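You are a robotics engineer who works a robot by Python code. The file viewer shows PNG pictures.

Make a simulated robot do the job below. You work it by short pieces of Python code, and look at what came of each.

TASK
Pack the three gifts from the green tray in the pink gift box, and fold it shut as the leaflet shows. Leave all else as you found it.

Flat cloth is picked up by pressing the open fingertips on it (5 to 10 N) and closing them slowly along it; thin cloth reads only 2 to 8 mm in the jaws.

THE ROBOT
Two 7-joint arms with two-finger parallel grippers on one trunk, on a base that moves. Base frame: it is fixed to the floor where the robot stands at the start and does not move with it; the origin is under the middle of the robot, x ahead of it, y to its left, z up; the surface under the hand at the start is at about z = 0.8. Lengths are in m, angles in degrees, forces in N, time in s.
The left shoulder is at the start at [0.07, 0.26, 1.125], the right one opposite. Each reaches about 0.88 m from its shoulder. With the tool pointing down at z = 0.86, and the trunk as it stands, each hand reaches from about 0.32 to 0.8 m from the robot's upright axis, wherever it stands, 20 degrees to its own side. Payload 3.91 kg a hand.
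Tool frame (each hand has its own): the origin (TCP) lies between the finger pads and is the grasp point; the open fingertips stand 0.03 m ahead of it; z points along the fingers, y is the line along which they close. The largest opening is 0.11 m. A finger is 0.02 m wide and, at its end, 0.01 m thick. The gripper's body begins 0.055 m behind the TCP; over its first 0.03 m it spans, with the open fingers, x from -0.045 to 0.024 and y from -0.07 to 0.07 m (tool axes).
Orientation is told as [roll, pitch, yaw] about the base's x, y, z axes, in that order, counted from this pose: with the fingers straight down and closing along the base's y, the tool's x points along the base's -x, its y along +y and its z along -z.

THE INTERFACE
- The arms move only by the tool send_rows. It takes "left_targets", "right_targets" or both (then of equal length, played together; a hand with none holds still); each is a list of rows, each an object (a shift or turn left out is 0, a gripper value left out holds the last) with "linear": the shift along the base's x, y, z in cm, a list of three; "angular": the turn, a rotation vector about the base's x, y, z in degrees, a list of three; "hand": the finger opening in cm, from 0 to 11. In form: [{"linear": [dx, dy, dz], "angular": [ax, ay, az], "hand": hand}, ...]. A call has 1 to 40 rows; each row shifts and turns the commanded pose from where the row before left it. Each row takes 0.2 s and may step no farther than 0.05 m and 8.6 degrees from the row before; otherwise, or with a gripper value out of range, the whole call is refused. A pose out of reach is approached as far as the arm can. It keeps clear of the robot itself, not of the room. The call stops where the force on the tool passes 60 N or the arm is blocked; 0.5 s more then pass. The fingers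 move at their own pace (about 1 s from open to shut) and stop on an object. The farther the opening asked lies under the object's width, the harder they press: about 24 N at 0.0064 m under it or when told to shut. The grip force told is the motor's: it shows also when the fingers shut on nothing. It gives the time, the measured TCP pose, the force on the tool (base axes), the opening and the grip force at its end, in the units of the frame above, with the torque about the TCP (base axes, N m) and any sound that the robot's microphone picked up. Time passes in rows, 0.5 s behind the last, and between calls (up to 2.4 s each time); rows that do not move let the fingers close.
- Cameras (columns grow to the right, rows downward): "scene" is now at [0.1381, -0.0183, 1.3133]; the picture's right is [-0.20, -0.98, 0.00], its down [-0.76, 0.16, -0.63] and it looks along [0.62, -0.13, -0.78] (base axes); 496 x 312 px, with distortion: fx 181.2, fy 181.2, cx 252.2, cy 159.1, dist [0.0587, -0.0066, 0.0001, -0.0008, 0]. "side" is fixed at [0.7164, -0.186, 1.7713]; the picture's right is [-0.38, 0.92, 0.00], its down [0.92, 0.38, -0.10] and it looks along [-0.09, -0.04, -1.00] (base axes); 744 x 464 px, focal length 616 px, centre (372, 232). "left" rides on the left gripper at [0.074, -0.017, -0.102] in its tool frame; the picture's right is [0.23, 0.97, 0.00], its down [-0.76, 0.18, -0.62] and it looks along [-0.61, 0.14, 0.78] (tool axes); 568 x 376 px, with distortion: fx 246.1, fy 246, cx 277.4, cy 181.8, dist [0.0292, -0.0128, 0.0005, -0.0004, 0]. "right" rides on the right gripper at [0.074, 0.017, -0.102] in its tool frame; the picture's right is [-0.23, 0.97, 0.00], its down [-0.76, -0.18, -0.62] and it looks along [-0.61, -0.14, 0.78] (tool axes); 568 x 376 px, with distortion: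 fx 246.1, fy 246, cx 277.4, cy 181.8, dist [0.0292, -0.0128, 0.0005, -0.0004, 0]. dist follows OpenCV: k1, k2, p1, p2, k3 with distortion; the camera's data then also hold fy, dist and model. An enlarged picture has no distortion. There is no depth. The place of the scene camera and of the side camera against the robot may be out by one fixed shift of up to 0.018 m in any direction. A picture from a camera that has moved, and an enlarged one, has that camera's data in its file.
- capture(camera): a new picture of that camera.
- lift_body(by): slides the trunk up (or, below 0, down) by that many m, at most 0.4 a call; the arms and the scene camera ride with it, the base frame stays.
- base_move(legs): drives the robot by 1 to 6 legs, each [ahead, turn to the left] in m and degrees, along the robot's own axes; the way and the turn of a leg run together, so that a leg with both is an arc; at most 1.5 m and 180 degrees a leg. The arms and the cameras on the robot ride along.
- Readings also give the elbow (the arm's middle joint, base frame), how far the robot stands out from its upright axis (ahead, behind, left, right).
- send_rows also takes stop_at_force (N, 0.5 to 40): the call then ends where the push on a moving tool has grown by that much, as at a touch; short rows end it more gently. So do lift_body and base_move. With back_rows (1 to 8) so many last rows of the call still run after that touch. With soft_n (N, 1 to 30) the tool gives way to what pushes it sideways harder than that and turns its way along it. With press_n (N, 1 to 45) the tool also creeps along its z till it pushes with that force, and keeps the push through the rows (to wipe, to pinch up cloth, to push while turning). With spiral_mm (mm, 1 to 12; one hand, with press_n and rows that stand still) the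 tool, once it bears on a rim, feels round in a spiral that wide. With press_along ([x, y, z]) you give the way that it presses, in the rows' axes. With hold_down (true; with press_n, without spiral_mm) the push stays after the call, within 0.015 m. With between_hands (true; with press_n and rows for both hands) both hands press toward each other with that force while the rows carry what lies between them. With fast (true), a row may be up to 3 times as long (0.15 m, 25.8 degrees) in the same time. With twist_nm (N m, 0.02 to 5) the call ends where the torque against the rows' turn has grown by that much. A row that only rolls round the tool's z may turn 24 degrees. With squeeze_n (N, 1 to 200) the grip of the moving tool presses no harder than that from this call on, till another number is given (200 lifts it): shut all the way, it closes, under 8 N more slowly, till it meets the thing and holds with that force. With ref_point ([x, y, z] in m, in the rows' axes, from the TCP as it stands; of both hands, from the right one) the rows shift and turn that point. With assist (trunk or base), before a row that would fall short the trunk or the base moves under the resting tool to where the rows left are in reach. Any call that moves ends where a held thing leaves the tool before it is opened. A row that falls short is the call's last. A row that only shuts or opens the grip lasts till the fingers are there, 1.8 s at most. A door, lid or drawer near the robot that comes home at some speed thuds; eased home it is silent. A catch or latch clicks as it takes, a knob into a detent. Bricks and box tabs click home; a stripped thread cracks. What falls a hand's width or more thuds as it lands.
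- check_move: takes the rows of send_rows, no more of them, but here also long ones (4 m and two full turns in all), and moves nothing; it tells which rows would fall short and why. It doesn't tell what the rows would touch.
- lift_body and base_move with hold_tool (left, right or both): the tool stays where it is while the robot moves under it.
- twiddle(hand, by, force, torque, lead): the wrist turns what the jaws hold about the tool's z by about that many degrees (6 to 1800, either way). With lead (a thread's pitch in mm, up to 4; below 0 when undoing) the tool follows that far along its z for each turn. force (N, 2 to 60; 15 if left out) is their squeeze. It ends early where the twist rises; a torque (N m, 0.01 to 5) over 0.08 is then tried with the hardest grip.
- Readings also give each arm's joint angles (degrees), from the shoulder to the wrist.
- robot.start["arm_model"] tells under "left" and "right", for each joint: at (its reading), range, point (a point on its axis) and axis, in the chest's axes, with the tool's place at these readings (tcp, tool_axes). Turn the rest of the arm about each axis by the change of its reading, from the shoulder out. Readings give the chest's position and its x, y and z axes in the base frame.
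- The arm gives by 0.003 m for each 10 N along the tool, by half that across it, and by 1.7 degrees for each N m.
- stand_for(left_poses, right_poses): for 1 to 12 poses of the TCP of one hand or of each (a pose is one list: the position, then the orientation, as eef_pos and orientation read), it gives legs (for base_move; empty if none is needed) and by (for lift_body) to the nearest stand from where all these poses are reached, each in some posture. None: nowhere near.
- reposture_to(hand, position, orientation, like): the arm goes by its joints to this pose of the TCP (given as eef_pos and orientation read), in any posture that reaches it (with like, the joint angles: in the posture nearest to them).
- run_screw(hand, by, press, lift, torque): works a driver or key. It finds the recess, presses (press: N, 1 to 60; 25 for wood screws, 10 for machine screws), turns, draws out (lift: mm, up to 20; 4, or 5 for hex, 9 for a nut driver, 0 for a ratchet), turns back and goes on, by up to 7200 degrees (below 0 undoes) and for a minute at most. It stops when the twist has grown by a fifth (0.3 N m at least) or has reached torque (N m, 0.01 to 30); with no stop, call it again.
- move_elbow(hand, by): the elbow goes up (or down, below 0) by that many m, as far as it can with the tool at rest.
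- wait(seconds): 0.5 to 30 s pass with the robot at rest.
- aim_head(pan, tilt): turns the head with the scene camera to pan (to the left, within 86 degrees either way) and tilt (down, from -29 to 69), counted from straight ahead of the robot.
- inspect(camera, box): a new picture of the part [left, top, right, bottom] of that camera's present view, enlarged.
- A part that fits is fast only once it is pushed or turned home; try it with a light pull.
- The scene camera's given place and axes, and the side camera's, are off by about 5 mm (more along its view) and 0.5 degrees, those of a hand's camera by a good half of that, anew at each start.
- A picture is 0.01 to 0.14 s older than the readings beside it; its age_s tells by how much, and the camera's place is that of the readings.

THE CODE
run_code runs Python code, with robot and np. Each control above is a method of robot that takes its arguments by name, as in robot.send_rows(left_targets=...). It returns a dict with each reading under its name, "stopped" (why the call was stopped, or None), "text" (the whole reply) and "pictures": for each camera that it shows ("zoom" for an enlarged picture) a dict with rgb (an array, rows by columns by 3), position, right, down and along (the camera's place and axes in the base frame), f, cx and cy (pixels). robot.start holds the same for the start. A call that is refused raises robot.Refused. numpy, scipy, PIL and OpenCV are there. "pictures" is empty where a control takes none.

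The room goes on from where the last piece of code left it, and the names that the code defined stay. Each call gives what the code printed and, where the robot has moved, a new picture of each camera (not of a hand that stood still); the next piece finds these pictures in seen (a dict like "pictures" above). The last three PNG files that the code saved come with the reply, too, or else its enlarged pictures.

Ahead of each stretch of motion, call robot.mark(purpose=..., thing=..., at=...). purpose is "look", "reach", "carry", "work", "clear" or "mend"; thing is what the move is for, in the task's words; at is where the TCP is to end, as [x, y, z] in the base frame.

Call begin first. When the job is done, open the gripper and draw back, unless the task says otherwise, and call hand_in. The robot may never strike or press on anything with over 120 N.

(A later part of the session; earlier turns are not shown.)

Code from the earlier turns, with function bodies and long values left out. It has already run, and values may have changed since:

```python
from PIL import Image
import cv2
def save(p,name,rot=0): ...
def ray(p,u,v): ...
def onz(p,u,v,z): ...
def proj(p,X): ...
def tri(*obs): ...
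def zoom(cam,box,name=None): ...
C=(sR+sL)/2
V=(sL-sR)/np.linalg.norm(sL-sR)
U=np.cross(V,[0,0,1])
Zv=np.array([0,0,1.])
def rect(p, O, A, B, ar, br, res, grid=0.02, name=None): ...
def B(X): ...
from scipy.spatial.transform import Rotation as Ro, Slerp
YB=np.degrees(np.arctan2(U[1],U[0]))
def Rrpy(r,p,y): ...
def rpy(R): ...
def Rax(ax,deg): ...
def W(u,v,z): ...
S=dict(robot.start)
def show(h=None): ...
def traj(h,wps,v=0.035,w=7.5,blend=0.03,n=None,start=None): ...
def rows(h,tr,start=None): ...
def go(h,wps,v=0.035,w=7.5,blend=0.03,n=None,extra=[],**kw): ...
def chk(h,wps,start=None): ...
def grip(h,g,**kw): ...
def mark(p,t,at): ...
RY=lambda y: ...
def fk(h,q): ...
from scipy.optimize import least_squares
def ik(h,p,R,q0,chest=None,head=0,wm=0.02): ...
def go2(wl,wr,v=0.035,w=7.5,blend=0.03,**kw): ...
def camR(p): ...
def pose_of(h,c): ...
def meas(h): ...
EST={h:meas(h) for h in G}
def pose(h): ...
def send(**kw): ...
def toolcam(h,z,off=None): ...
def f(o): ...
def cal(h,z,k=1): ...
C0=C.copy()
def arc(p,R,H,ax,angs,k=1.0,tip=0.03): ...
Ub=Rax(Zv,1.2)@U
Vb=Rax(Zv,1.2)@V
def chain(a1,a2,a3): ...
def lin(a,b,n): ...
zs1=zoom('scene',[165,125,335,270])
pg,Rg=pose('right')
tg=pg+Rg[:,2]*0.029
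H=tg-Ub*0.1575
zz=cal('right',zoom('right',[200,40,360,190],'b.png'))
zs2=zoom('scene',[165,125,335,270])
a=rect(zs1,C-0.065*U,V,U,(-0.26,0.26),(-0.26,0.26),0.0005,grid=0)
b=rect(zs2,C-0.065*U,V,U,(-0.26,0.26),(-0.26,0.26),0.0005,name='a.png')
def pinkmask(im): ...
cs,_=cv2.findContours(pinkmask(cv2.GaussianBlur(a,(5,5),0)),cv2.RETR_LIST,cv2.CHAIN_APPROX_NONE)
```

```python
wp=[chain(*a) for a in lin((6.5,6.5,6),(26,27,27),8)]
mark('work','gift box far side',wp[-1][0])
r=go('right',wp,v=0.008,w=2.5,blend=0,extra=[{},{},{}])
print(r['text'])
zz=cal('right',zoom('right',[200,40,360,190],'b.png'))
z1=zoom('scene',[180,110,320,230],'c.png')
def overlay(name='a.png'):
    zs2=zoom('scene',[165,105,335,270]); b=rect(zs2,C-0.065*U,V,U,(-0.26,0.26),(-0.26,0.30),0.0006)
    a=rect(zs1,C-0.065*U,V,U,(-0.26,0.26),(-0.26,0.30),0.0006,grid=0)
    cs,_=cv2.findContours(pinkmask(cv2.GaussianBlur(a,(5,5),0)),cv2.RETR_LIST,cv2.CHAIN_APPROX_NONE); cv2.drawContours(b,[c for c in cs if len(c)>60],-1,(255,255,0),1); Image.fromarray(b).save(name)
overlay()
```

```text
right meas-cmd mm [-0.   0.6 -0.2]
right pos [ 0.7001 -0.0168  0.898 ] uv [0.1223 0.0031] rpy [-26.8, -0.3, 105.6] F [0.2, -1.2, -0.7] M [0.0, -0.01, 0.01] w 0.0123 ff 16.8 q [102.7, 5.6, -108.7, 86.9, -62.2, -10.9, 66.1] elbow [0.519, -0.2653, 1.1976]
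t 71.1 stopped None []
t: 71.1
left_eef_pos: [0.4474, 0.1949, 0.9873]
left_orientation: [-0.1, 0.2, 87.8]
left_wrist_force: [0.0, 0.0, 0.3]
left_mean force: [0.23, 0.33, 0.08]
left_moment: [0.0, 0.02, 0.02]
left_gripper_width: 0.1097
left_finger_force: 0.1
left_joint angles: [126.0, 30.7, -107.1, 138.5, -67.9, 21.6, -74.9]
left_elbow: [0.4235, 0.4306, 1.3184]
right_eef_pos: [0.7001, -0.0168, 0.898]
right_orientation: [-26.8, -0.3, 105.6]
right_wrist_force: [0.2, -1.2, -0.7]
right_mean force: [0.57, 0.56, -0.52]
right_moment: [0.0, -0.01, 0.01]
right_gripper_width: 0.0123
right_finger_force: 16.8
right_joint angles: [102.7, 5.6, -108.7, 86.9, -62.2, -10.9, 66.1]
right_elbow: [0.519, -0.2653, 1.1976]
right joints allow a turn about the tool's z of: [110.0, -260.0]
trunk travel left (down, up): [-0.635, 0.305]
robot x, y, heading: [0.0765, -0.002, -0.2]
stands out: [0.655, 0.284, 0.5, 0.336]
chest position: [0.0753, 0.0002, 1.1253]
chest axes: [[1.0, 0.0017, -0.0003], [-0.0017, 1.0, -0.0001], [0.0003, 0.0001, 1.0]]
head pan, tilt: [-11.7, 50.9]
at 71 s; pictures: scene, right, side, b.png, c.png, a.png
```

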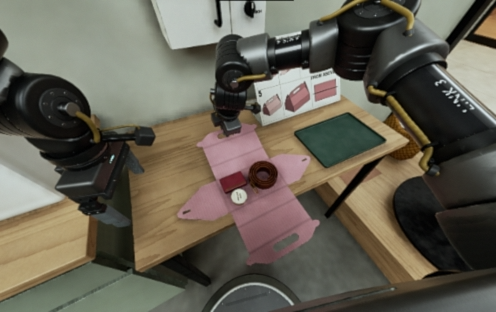

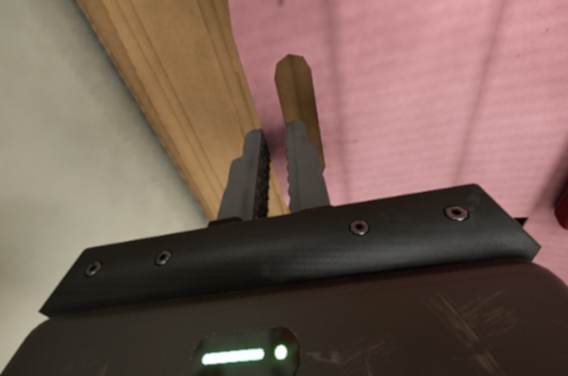

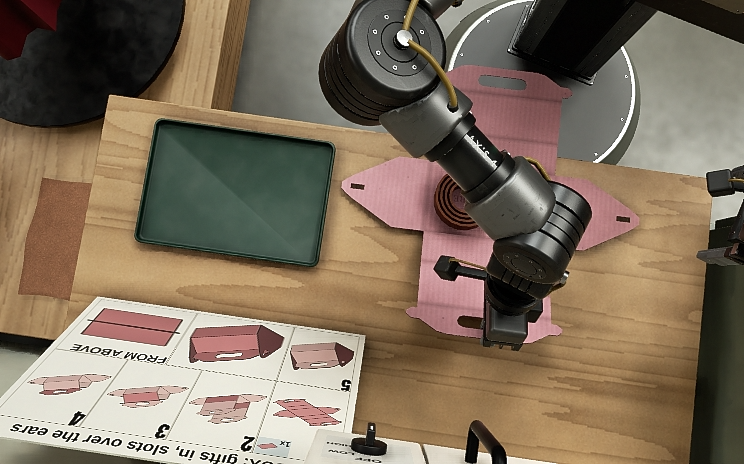

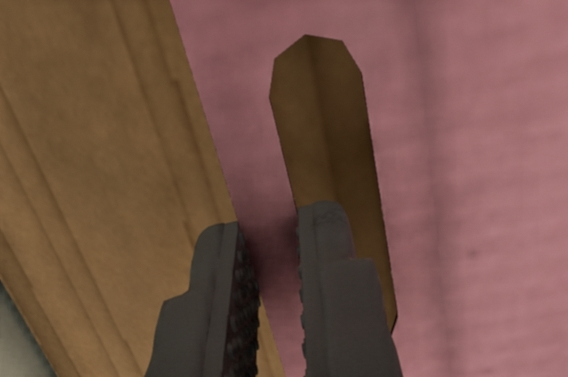

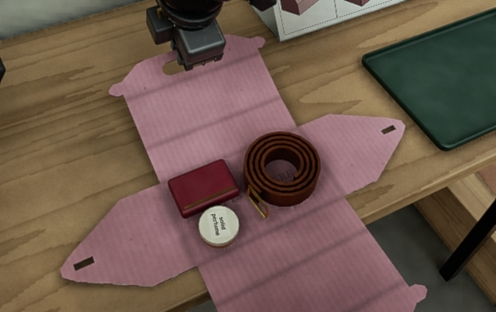

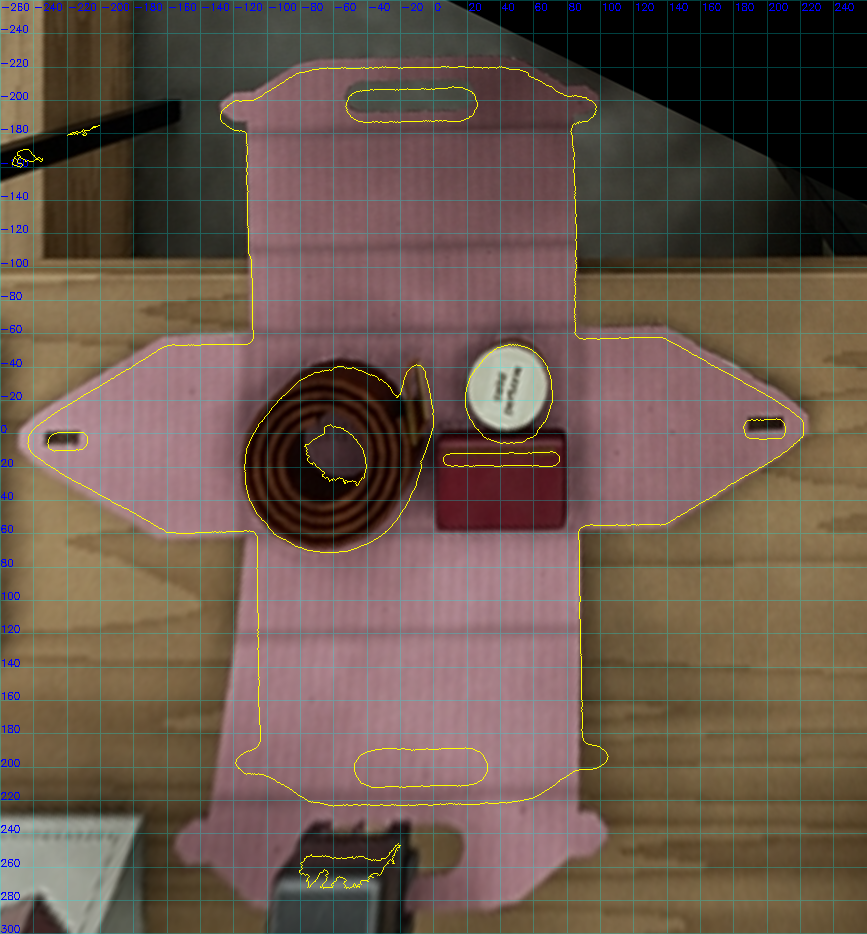

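```python
YL=YB+1.2+270
RL=Rax(-Ub,20)@RY(YL); print(RL[:,2]@Vb,RL[:,0]@Vb)
cp=W(-.070,.116,.8025); TL=cp-RL@np.array([.01,0,.03]); print(TL,B(TL))
wl=[(W(-.07,.225,.94),RY(190),9),(TL+[0,0,.035]+.01*Vb,RL,6.5),(TL+[0,0,.016],RL,6.5)]
r=chk('left',wl+[(TL,None,None)])
```

```text
-0.3420201433256687 0.9396926207859085
[0.4855 0.0456 0.8341] [-0.07    0.1169  0.0281]
every row is in reach
at 71 s; pictures: scene, side
```

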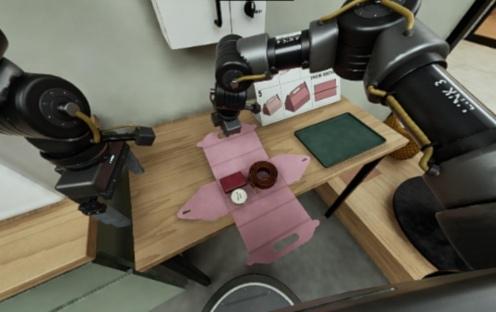

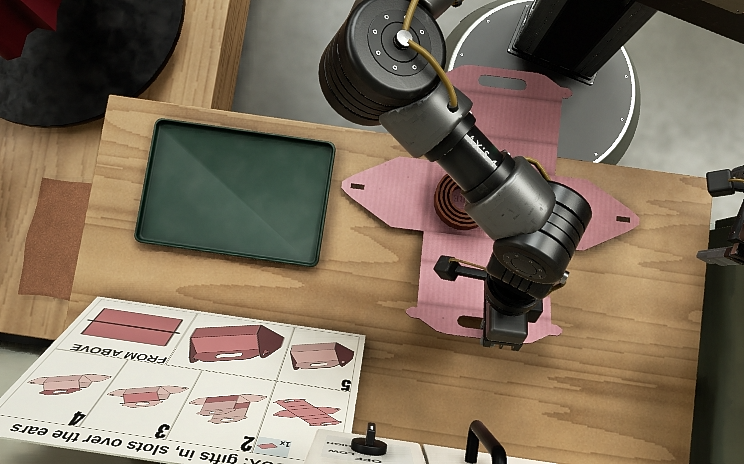

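```python
cp=W(-.069,.140,.8025); TL=cp-RL@np.array([.01,0,.03])
wl=[(W(-.07,.225,.94),RY(190),9),(TL+[0,0,.035]+.01*Vb,RL,6.5),(TL+[0,0,.014],RL,6.5)]
mark('reach','gift box (hold it down)',TL)
r=go('left',wl,w=8,blend=0.012)
r=go('left',[(TL+[0,0,-.004],RL,None)],v=0.003,stop_at_force=4)
print(EST['left'][0],TL); show('right')
overlay(); zz=zoom('right',[200,40,360,190],'b.png')
```

```text
left meas-cmd mm [ 2.  -2.3  2.2]
left pos [0.4831 0.0669 0.8499] uv [-0.0671  0.1381] rpy [0.0, -19.6, -74.5] F [0.2, -0.4, 0.5] M [-0.03, -0.01, -0.01] w 0.0661 ff 0.1 q [99.9, 21.0, -109.9, 128.4, -54.2, -12.4, 118.4] elbow [0.5046, 0.3696, 1.1787]
t 77.1 stopped None []
left meas-cmd mm [ 0.8 -1.2  3.7]
left pos [0.4813 0.0686 0.8336] uv [-0.0684  0.1402] rpy [0.3, -19.8, -74.7] F [0.7, -0.2, 1.5] M [0.0, -0.04, -0.01] w 0.0662 ff 0.3 q [98.2, 20.8, -111.8, 127.5, -52.8, -14.9, 116.5] elbow [0.5058, 0.3677, 1.1683]
t 79.5 stopped stopped in row 9 (left hand): the force on the tool changed by as much as was asked; the commanded pose now lies on the row's line, as far along as the tool got []
[0.4814 0.0679 0.8338] [0.4805 0.0691 0.8341]
right pos [ 0.6992 -0.018   0.8968] uv [0.1211 0.0021] rpy [-27.0, -0.1, 105.8] F [-0.3, 0.7, -1.2] M [-0.08, -0.02, 0.0] w 0.0123 ff 16.3 q [102.4, 5.4, -108.9, 87.0, -62.1, -11.5, 66.0] elbow [0.5172, -0.2667, 1.1983]
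t 79.5 stopped stopped in row 9 (left hand): the force on the tool changed by as much as was asked; the commanded pose now lies on the row's line, as far along as the tool got []
at 79 s; pictures: scene, left, side, a.png, b.png
```

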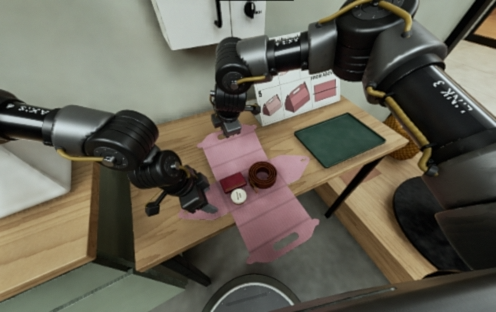

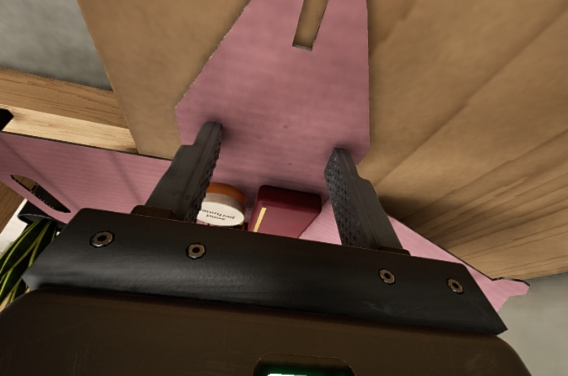

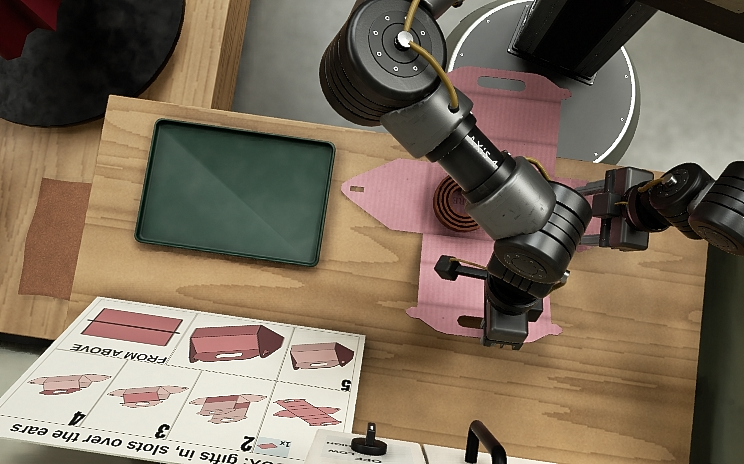

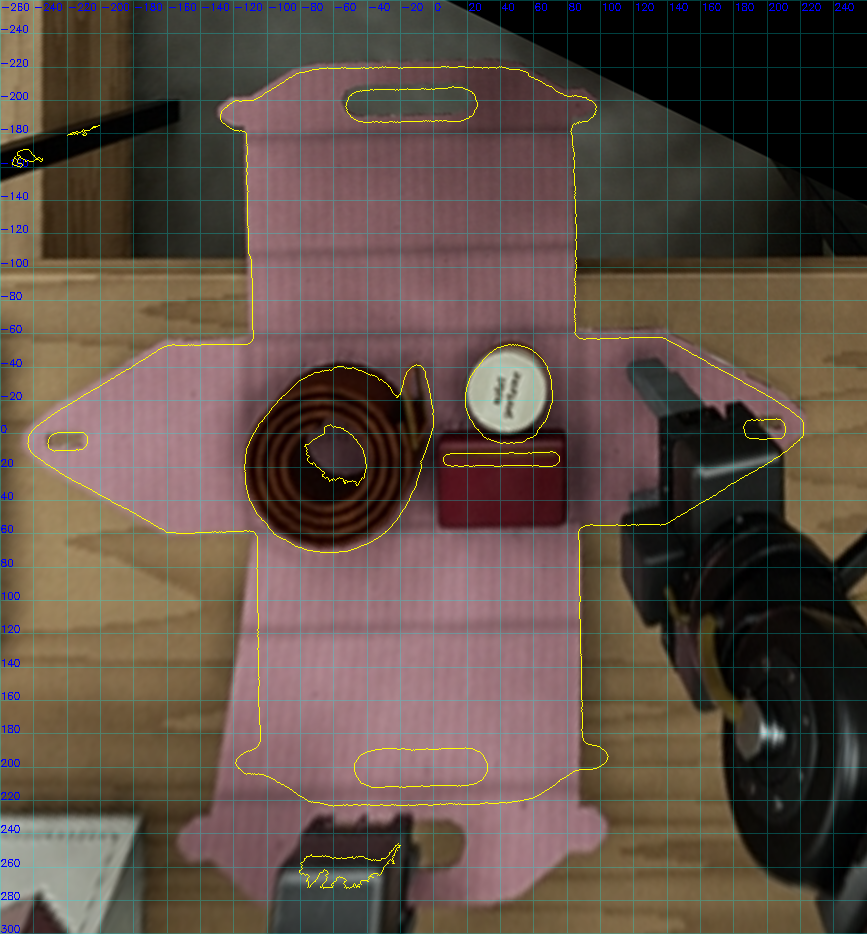

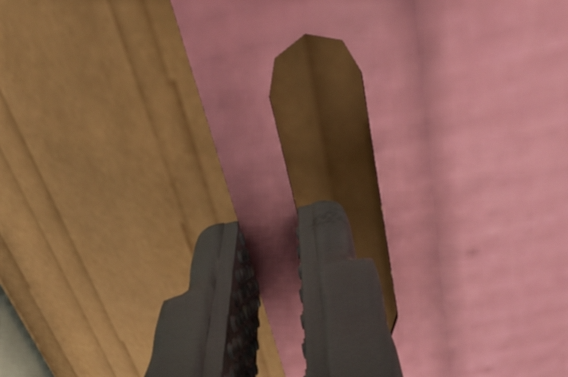

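```python
mark('work','gift box (hold it down)',pose('left')[0])
r=send(left_targets=[{},{},{}],press_n=4,hold_down=True); show('left')
EST['right']=meas('right'); p,R=pose('right'); t=p+R[:,2]*.029; dz=t[2]-.8012
Hn=t-Ub*np.sqrt(.1575**2-dz**2)-Zv*dz; a0=np.degrees(np.arcsin(dz/.1575)); print(B(H),B(Hn),a0); H=Hn
wp=[chain(*a) for a in lin((a0,a0,27),(60,65,62),12)]
mark('work','gift box far side',wp[-1][0])
r=go('right',wp,v=0.01,w=3,blend=0,extra=[{},{},{}])
print([l for l in r['text'].split('\n') if 'force' in l or 'moment' in l])
overlay(); zz=zoom('right',[200,40,360,190],'b.png')
```

```text
left meas-cmd mm [0.1 1.  0.1]
left pos [0.4814 0.0691 0.8347] uv [-0.0682  0.1406] rpy [0.3, -19.8, -74.7] F [0.2, 2.0, 3.1] M [0.08, 0.0, 0.02] w 0.0662 ff 0.1 q [98.1, 20.8, -111.8, 127.6, -52.9, -15.0, 116.6] elbow [0.5044, 0.3652, 1.1664]
t 80.2 stopped None []
[-0.0063 -0.0008 -0.0043] [-0.0083  0.0004 -0.0048] 26.079942239296887
right meas-cmd mm [-1.1 -0.6  2.5]
right pos [ 0.6186 -0.0404  0.9567] uv [0.0375 0.0005] rpy [-61.8, -0.1, 105.9] F [-0.9, 0.3, -2.1] M [-0.1, 0.04, 0.03] w 0.0121 ff 16.3 q [112.9, 0.6, -121.5, 126.3, -74.9, -57.2, 116.3] elbow [0.5027, -0.237, 1.2584]
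t 83.7 stopped None []
['left_wrist_force: [0.5, 0.6, 3.2]', 'left_mean force: [0.21, 0.59, 4.02]', 'left_moment: [0.07, -0.09, -0.02]', 'left_finger_force: 0.1', 'right_wrist_force: [-0.9, 0.3, -2.1]', 'right_mean force: [-0.47, 0.1, -2.4]', 'right_moment: [-0.1, 0.04, 0.03]', 'right_finger_force: 16.3']
at 84 s; pictures: scene, right, side, a.png, b.png
```

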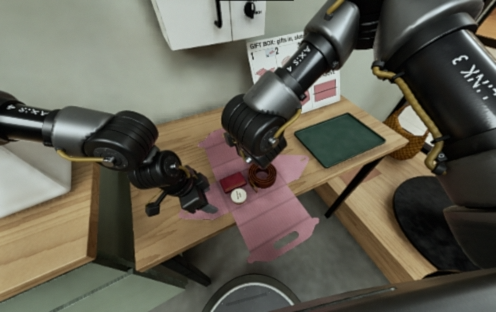

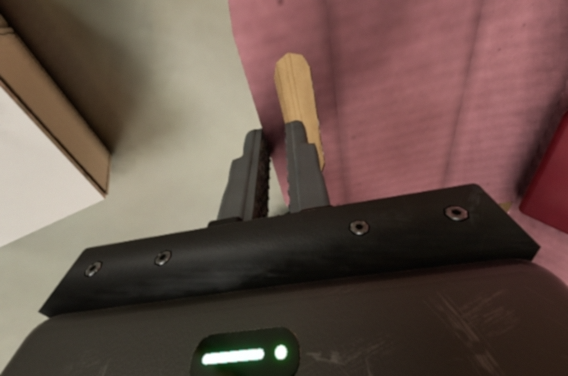

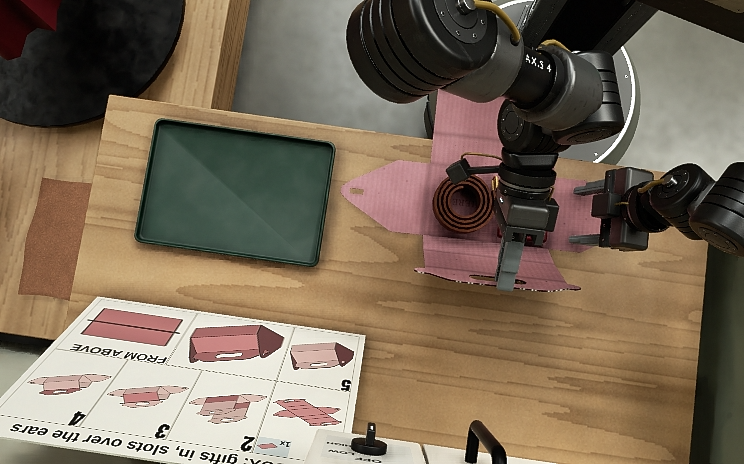

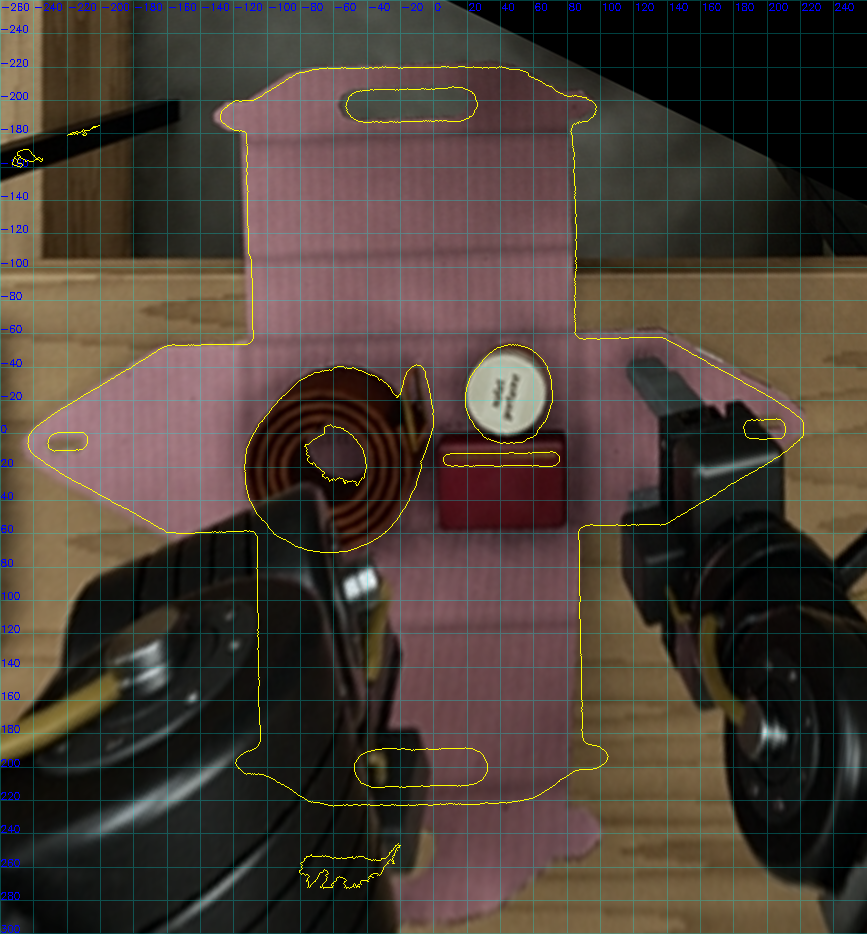

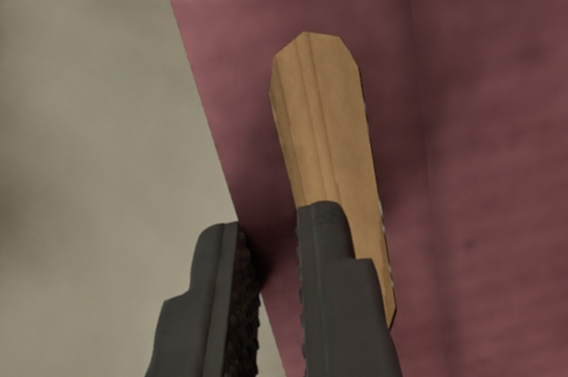

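```python
EST['right']=meas('right'); p,R=pose('right'); t=p+R[:,2]*.029; print(np.linalg.norm(t-H))
for seq in ([(75,90,62),(88,112,62),(95,130,62),(100,150,62)],[(75,90,58),(88,112,56),(95,130,56),(100,150,56)]):
    A=[chain(*a) for a in seq]; r=chk('right',A); q=S['right_joint angles']
    for p,R,_ in A:
        q,e1,e2=ik('right',p,R,q); pts=fk('right',q)[2]+S['chest position']; print(q,e1,e2,'elbow',pts[3],'wrist',pts[4])
```

```text
0.1589735702317079
right hand would fall short: row 2, 3, 4 (row 2: the arm would meet the robot's body; short by 0.024 m and 0.0 degrees; the last pose is in reach with the trunk moved by 0.05 m; with assist the robot looks for a place from which the rows are in reach)
[ 125.  -16. -135.  136.  -74.  -56.  144.] 0.0001 0.1 elbow [ 0.4504 -0.1345  1.3145] wrist [ 0.3811 -0.0498  1.1075]
[ 126.  -23. -137.  143.  -84.  -56.  164.] 0.004 1.9 elbow [ 0.4333 -0.0926  1.3088] wrist [ 0.3444 -0.0544  1.0955]
[ 124.  -23. -135.  144.  -84.  -54.  164.] 0.0188 4.7 elbow [ 0.4388 -0.0919  1.2991] wrist [ 0.3363 -0.0529  1.0922]
[ 121.  -23. -135.  144.  -84.  -53.  163.] 0.0297 7.6 elbow [ 0.4474 -0.0919  1.2835] wrist [ 0.3342 -0.0529  1.0822]
right hand would fall short: row 3, 4 (row 3: the arm would meet the robot's body; short by 0.016 m and 0.0 degrees; the last pose is in reach with the trunk moved by 0.05 m; with assist the robot looks for a place from which the rows are in reach)
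[ 124.   -7. -129.  134.  -69.  -52.  129.] 0.0001 0.0 elbow [ 0.4647 -0.1898  1.3195] wrist [ 0.4019 -0.0613  1.1341]
[ 129.  -15. -133.  141.  -70.  -51.  144.] 0.0001 0.0 elbow [ 0.4377 -0.14    1.3372] wrist [ 0.3649 -0.0614  1.1289]
[ 131.  -23. -137.  144.  -68.  -53.  153.] 0.0069 1.5 elbow [ 0.4164 -0.0926  1.3333] wrist [ 0.3436 -0.0574  1.1135]
[ 126.  -23. -136.  144.  -73.  -52.  155.] 0.0189 4.0 elbow [ 0.433  -0.0922  1.309 ] wrist [ 0.3395 -0.0551  1.0975]
at 84 s; pictures: scene, side
```

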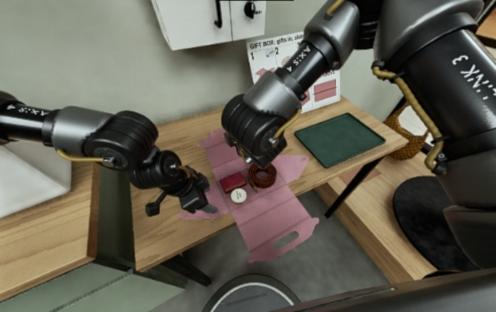

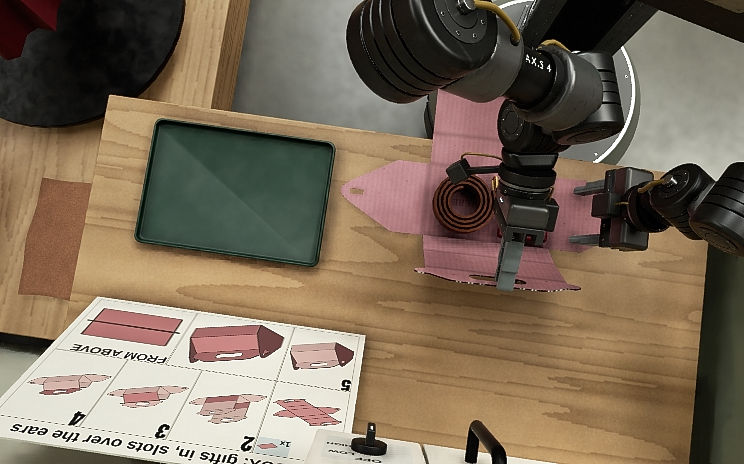

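```python
RR=Rax(Ub,50)@RY(105.6); print(RR[:,2]@Vb,RR[:,0])
UN=-0.122
def rod(th,v=-.093,r=.130):
    k_u=UN-r*np.cos(np.radians(th)); k_z=.801+r*np.sin(np.radians(th))
    return (W(k_u-.012,v,k_z-.032)-RR[:,2]*.03,RR,None)
e=chain(70,74,61)
wl=[e,(e[0]-e[1][:,2]*.015,None,None),(W(-.15,-.13,.93),Slerp([0,1],Ro.from_matrix([e[1],RR]))(.65).as_matrix(),None),(rod(-7,-.155)[0]+[0,0,.07],RR,None),rod(-7,-.135),rod(-7),rod(30),rod(60),rod(90),(rod(90)[0]+.03*Ub,None,None)]
r=chk('right',wl); q=S['right_joint angles']; R=None
for p,Rn,_ in wl:
    R=R if Rn is None else Rn
    q,e1,e2=ik('right',p,R,q); pts=fk('right',q)[2]+S['chest position']; print(q,e1,e2,'elbow',pts[3],'wrist',pts[4])
```

```text
0.7660444431189782 [ 0.1729 -0.6191 -0.766 ]
every row is in reach
[ 121.   -6. -129.  130.  -70.  -55.  125.] 0.0 0.0 elbow [ 0.4753 -0.1964  1.3031] wrist [ 0.4187 -0.0566  1.1239]
[ 124.   -9. -131.  133.  -71.  -55.  132.] 0.0001 0.0 elbow [ 0.463  -0.1776  1.3174] wrist [ 0.4034 -0.0564  1.126 ]
[ 93.  66. -92. 141. -49.  -1.  59.] 0.0 0.0 elbow [ 0.3269 -0.593   1.1358] wrist [ 0.4171 -0.3768  1.1346]
[ 60.  79. -79. 129. -52.  26.  35.] 0.0 0.0 elbow [ 0.2362 -0.6255  1.0814] wrist [ 0.402  -0.4684  1.0298]
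[ 47.  73. -77. 124. -48.  19.  29.] 0.0 0.0 elbow [ 0.2517 -0.6129  1.0373] wrist [ 0.4046 -0.4536  0.9593]
[ 46.  69. -77. 128. -47.  12.  34.] 0.0 0.0 elbow [ 0.2676 -0.6023  1.0186] wrist [ 0.4008 -0.4212  0.9531]
[ 64.  71. -82. 136. -48.  18.  48.] 0.0 0.0 elbow [ 0.2836 -0.6077  1.0645] wrist [ 0.4068 -0.411   1.0329]
[ 77.  67. -83. 132. -50.  24.  55.] 0.0 0.0 elbow [ 0.3174 -0.5962  1.0914] wrist [ 0.4444 -0.3995  1.0863]
[ 84.  59. -87. 121. -51.  29.  55.] 0.0 0.0 elbow [ 0.3653 -0.5683  1.1058] wrist [ 0.5018 -0.3781  1.1028]
[ 85.  56. -89. 115. -51.  31.  53.] 0.0 0.0 elbow [ 0.3813 -0.5563  1.1072] wrist [ 0.5273 -0.3733  1.0984]
at 84 s; pictures: scene, side
```

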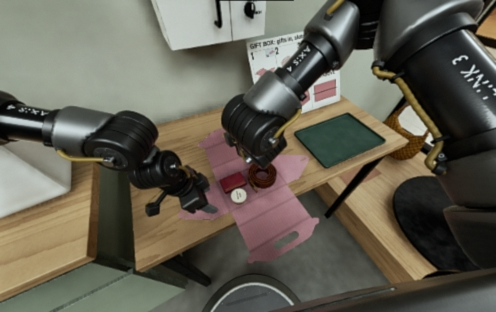

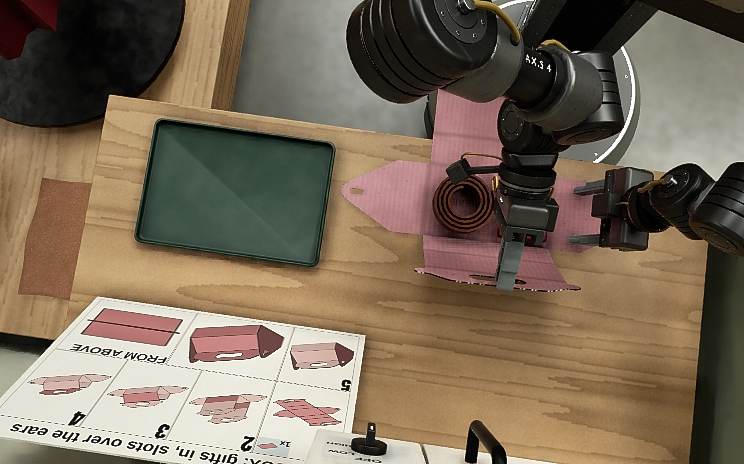

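```python
wp=[chain(*a) for a in lin((61,64,62),(69,77,61),4)]
mark('work','gift box far side',wp[-1][0])
r=go('right',wp,v=0.01,w=3,blend=0)
mark('clear','gift box far side',wp[-1][0])
r=grip('right',1.9)
z1=zoom('side',[390,190,620,340],'a.png'); zz=cal('right',zoom('right',[150,20,568,260],'b.png')); zl=zoom('left',[150,100,568,330],'c.png')
```

```text
right meas-cmd mm [ 0.4 -0.4 -1.6]
right pos [ 0.6008 -0.0452  0.9617] uv [0.0191 0.0002] rpy [-61.2, 0.1, 105.6] F [-0.1, 0.8, -0.3] M [-0.01, -0.03, -0.01] w 0.0 ff 0.0 q [119.9, -6.3, -128.9, 130.6, -72.6, -55.5, 128.1] elbow [0.4756, -0.1917, 1.2969]
t 85.3 stopped stopped in row 5 (right hand): the held thing left the tool; the commanded pose is now the measured one []
right meas-cmd mm [-0.1  0.  -0.1]
right pos [ 0.6007 -0.0452  0.9616] uv [0.019  0.0003] rpy [-61.2, 0.1, 105.6] F [0.6, 0.1, 0.3] M [0.01, -0.01, 0.02] w 0.0189 ff 0.1 q [119.9, -6.3, -128.9, 130.6, -72.6, -55.5, 128.1] elbow [0.4756, -0.1917, 1.2969]
t 86.2 stopped None []
at 86 s; pictures: scene, right, side, a.png, b.png, c.png
```

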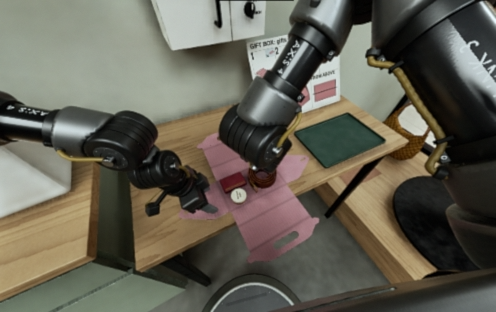

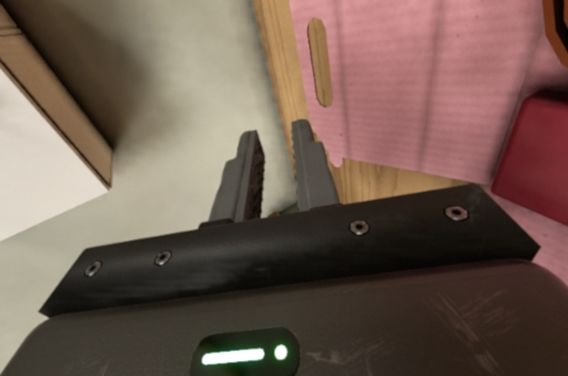

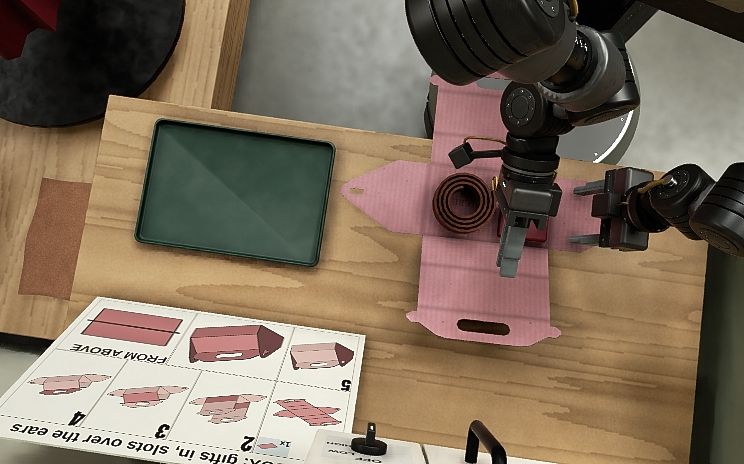

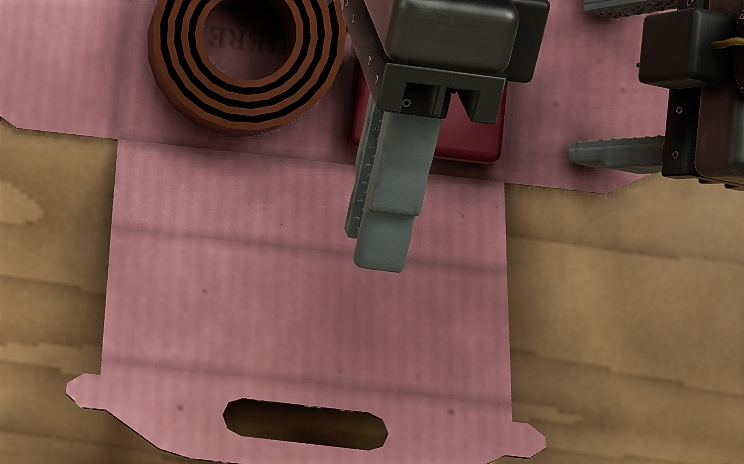

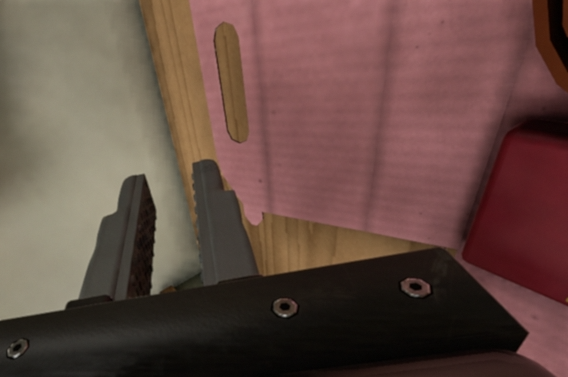

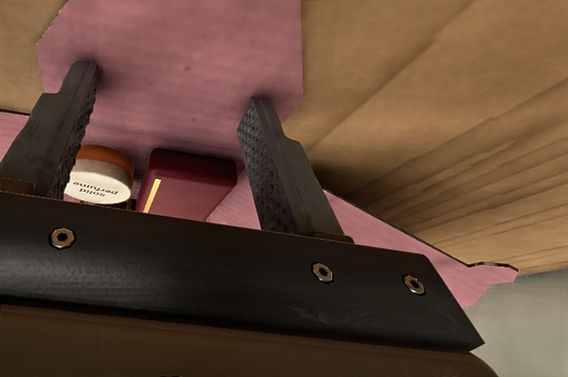

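```python
BX=dict(u=-.064,v=-.005,psi=1.7,z=.802,far=[22,22,22],near=[0,0,0],L=0,R=0)
def frame(b=None):
    b=b or BX; return W(b['u'],b['v'],b['z']),Rax(Zv,b['psi'])@U,Rax(Zv,b['psi'])@V
def sidept(side,s,v,b=None):
    b=b or BX; O,u_,v_=frame(b); sg=1 if side=='far' else -1; p=O+sg*.0575*u_+v*v_
    for L,a in zip((.0498,.0705,1),b[side]):
        l=min(max(s,0),L); p=p+l*(sg*u_*np.cos(np.radians(a))+Zv*np.sin(np.radians(a))); s-=L
    return p
def flappt(side,s,u,b=None):
    b=b or BX; O,u_,v_=frame(b); sg=1 if side=='L' else -1; a=np.radians(b[side])
    return O+sg*.0995*v_+u*u_+s*(sg*v_*np.cos(a)+Zv*np.sin(a))
half=[(0,.0985),(.0498,.0985),(.1203,.0985),(.128,.0985),(.128,.106),(.134,.114),(.139,.114),(.145,.106),(.145,.094),(.161,.068),(.164,.054)]
fh=[(0,.0575),(.051,.0575),(.118,.019),(.128,.012),(.135,.005)]
def wire(b=None):
    L=[]
    for sd in ('far','near'):
        L.append([sidept(sd,s,v,b) for s,v in half+[(s,-v) for s,v in half[::-1]]])
        for s in (0,.0498,.1203): L.append([sidept(sd,s,v,b) for v in (-.0985,.0985)])
        L.append([sidept(sd,s,v,b) for s,v in [(.1315,-.03),(.1315,.03),(.141,.039),(.150,.03),(.150,-.03),(.141,-.039),(.1315,-.03)]])
    for sd in 'LR':
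        L.append([flappt(sd,s,u,b) for s,u in fh+[(s,-u) for s,u in fh[::-1]]]); L.append([flappt(sd,s,u,b) for s,u in [(.0995,-.0042),(.0995,.0042),(.1215,.0042),(.1215,-.0042),(.0995,-.0042)]])
    return L
def draw(z,name,b=None):
    im=z['rgb'].copy()
    for l in wire(b):
        l=np.array(l); uv=proj(z,l); ok=(l-z['position'])@z['along']>.01
        for i in range(len(l)-1):
            if ok[i] and ok[i+1] and abs(uv[i:i+2]).max()<2e4: cv2.line(im,tuple(int(x) for x in uv[i]*16),tuple(int(x) for x in uv[i+1]*16),(0,255,255),1,cv2.LINE_AA,4)
    Image.fromarray(cv2.addWeighted(im,.6,z['rgb'],.4,0)).save(name)
SO=np.array([0,0,-.004])+.004*U-.004*V
def calS(z): d=dict(z); d['position']=z['position']+SO; return d
def calC(z): d=dict(z); d['position']=z['position']+np.array([0,0,-.004])+.001*U+.005*V; return d
zS=calS(z1)
def f(x):
    b=dict(BX,u=x[0],v=x[1],psi=x[2],far=x[3:6])
    o=[(zS,(66,388),(.1365,-.114)),(zS,(546,442),(.1365,.114)),(zS,(117,139),(0,-.0985)),(zS,(505,183),(0,.0985)),(zS,(222,415),(.141,-.039)),(zS,(388,434),(.141,.039)),(zS,(111,227),(.0498,-.0985)),(zS,(507,271),(.0498,.0985)),(zS,(101,358),(.1203,-.0985)),(zS,(511,405),(.1203,.0985))]
    return np.concatenate([proj(z,sidept('far',*sv,b))-uv for z,uv,sv in o])
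s=least_squares(f,[-.064,-.005,1.7,22,22,22],x_scale=[.001,.001,1,1,1,1]); print(s.x,f(s.x).round(1))
BX.update(u=s.x[0],v=s.x[1],psi=s.x[2],far=list(s.x[3:6]))
draw(calS(zoom('side',[330,55,660,365])),'a.png'); draw(zz,'b.png'); draw(calC(zoom('scene',[165,105,335,270])),'c.png')
```

```text
[-0.0622 -0.0061  1.6912 23.451  22.9716 18.2396] [ 0.4 -0.4 -1.1  0.2  0.5  0.3 -1.6 -0.2  1.  -0.3 -0.9 -0.6  0.2 -0.4
 -0.   0.4  0.5  0.7  1.   0.4]
at 86 s; pictures: a.png, b.png, c.png
```

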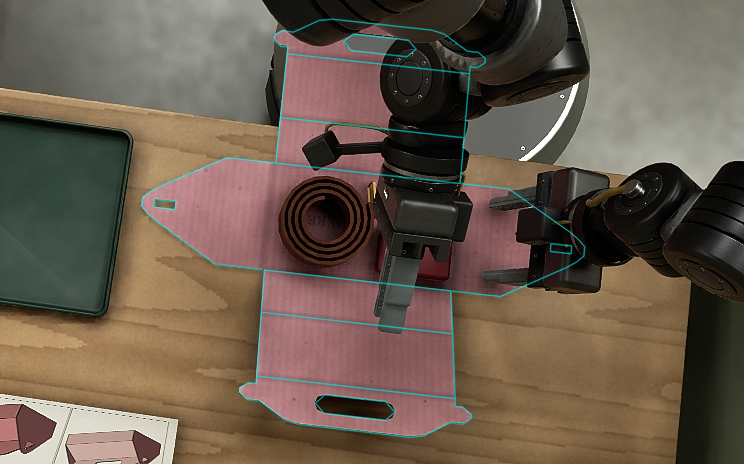

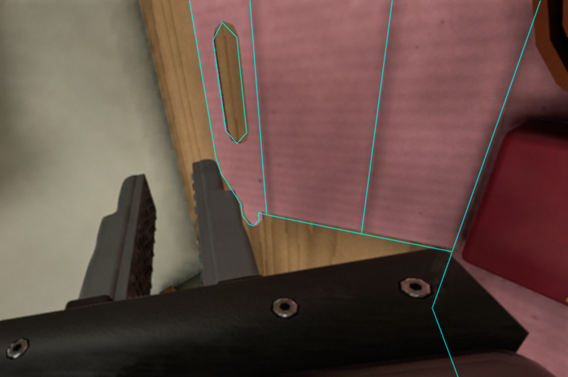

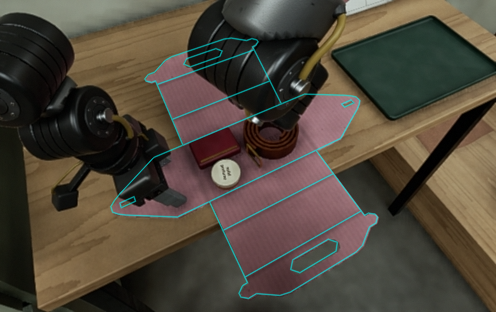

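```python
O,Ub,Vb=frame(); YR=YB+BX['psi']+90; RV=RY(YR)
def Bp(u,v,z): O,u_,v_=frame(); return O+u*u_+v*v_+z*Zv
def Bi(p): O,u_,v_=frame(); d=np.array(p)-O; return np.array([d@u_,d@v_,d[2]])
E=Bi(sidept('far',.164,-.045)); print(E)
T=Bp(E[0]+.006-.0525,-.045,.060)
mark('reach','gift box far side',T)
r=go('right',[(T+[0,0,.06],RV,10.5),(T,None,None)],blend=0.015,squeeze_n=200)
draw(cal('right',zoom('right',[50,20,500,280])),'a.png')
```

```text
[ 0.2096 -0.045   0.061 ]
right meas-cmd mm [ 0.5 -0.5  0.5]
right pos [ 0.6934 -0.0699  0.8619] uv [ 0.1026 -0.0467] rpy [-0.4, -0.2, 106.0] F [0.2, 0.4, 0.5] M [0.03, 0.0, -0.01] w 0.105 ff 0.1 q [105.1, -1.9, -127.1, 66.3, -60.1, 28.3, 54.9] elbow [0.5161, -0.2216, 1.2078]
t 89.1 stopped None []
at 89 s; pictures: scene, right, side, a.png
```

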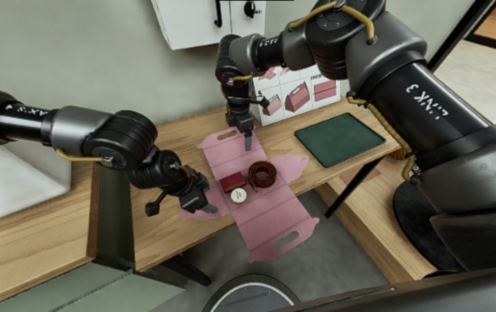

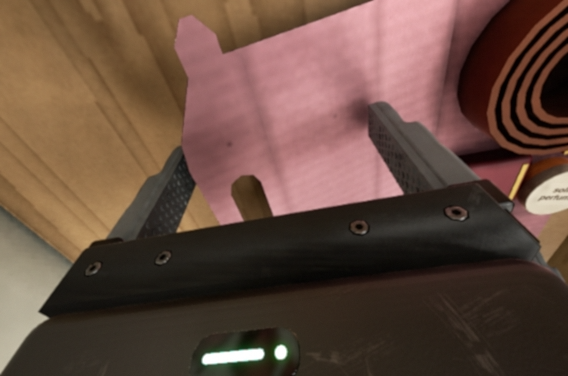

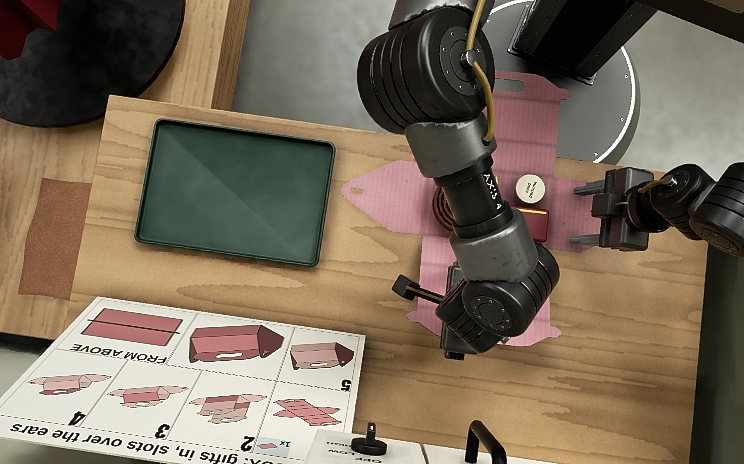

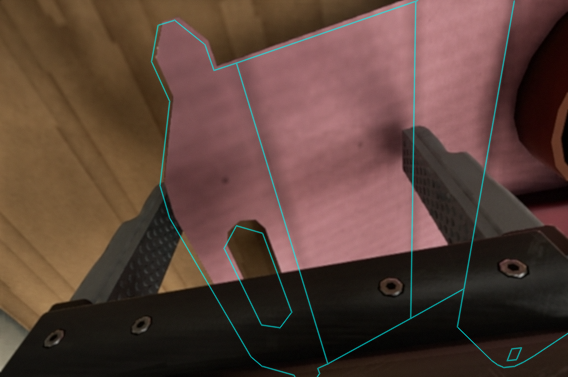

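```python
wp=[]
for th in (22,27,33,40,48,56,64,72,80,88,98):
    w_=np.interp(th,[22,45,90,98],[10.5,10.5,2.5,2.0]); dep=np.interp(th,[22,60,98],[.031,.030,.034])
    wp.append((Bp(.0575+.164*np.cos(np.radians(th))-w_/200,-.045,.164*np.sin(np.radians(th))-dep+.03),RV,w_))
mark('work','gift box far side',wp[-1][0])
r=go('right',wp,v=0.009,blend=0.004,extra=[{},{},{}])
print([l for l in r['text'].split('\n') if 'force' in l or 'moment' in l])
zz=cal('right',zoom('right',[50,0,500,280],'a.png')); z1=calS(zoom('side',[330,55,660,365],'b.png')); z2=calC(zoom('scene',[165,85,335,250],'c.png'))
```

```text
right meas-cmd mm [ 0.4  0.2 -0.9]
right pos [ 0.5607 -0.108   0.9592] uv [-0.0354 -0.0506] rpy [0.1, 0.0, 105.8] F [1.0, 0.5, 0.9] M [0.06, -0.05, -0.01] w 0.0206 ff 0.1 q [119.6, 13.8, -114.6, 108.0, -65.0, 22.3, 77.1] elbow [0.4779, -0.3213, 1.3005]
t 94.5 stopped None []
['left_wrist_force: [-1.0, 0.4, 3.5]', 'left_mean force: [-1.22, -0.24, 3.44]', 'left_moment: [-0.02, 0.02, 0.01]', 'left_finger_force: 0.0', 'right_wrist_force: [1.0, 0.5, 0.9]', 'right_mean force: [0.73, 0.9, -0.17]', 'right_moment: [0.06, -0.05, -0.01]', 'right_finger_force: 0.1']
at 95 s; pictures: scene, right, side, a.png, b.png, c.png
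```

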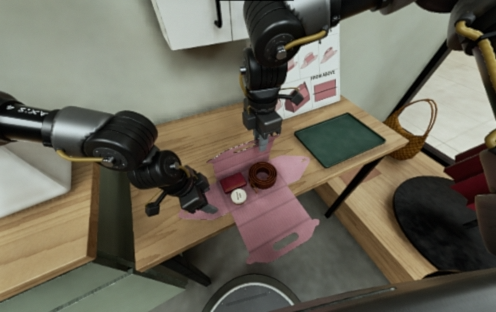

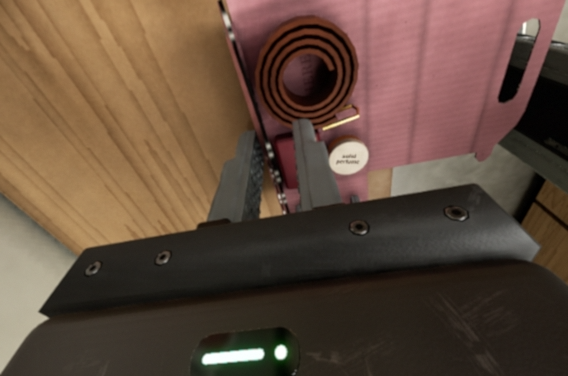

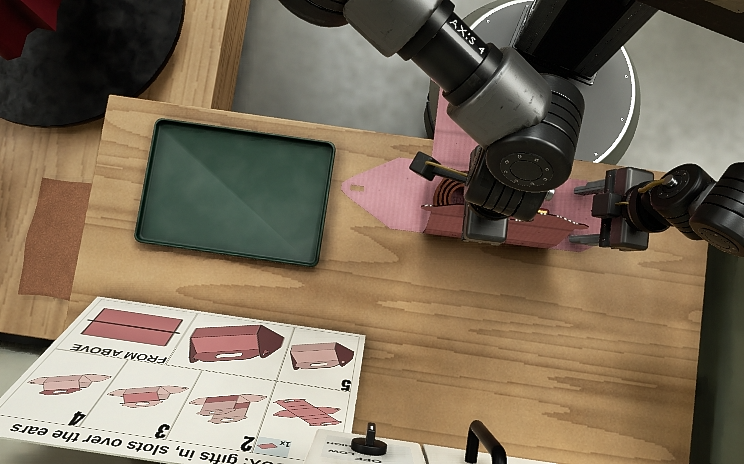

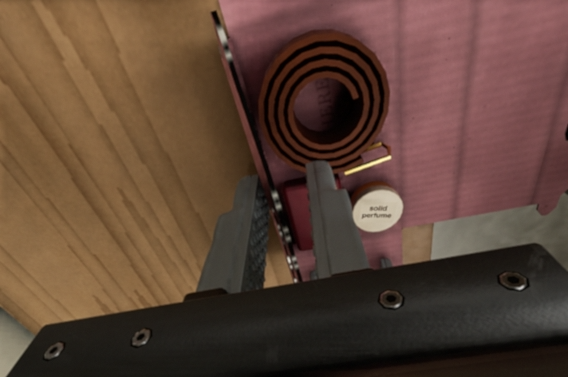

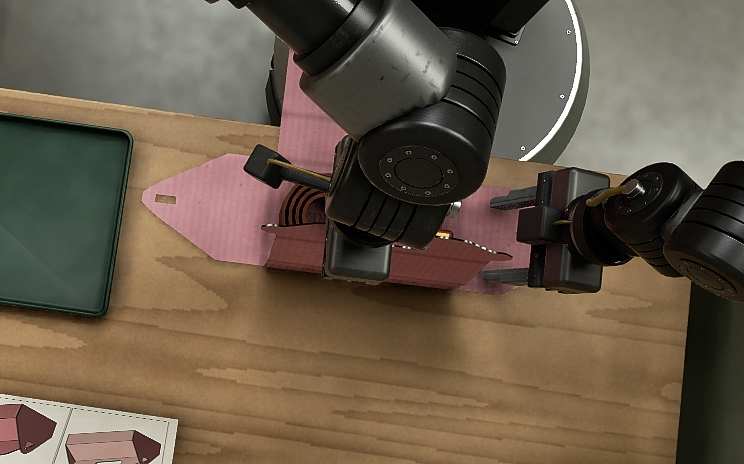

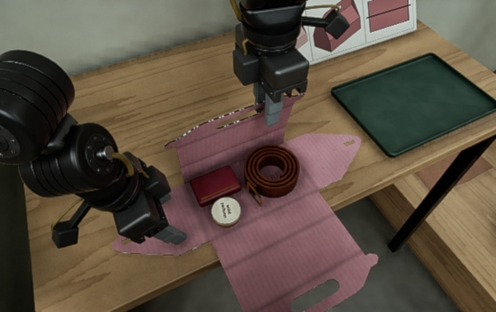

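```python
r=grip('right',0,squeeze_n=16)
z1=calS(zoom('side',[330,55,660,365])); z2=calC(zoom('scene',[165,105,335,270]))
BX.update(u=-.0645,v=-.006,psi=1.0,far=[90,104,105])
draw(z1,'a.png'); draw(z2,'b.png'); zz=cal('right',zoom('right',[150,0,568,280])); draw(zz,'c.png')
```

```text
right meas-cmd mm [ 0.2  0.  -0. ]
right pos [ 0.5606 -0.1082  0.9592] uv [-0.0355 -0.0508] rpy [-0.1, 0.0, 105.7] F [2.6, -1.2, -0.4] M [0.02, -0.15, -0.1] w 0.0021 ff 14.3 q [119.6, 13.9, -114.5, 108.4, -65.0, 21.8, 77.5] elbow [0.4772, -0.3227, 1.2993]
t 96.5 stopped None []
at 97 s; pictures: scene, right, side, a.png, b.png, c.png
```

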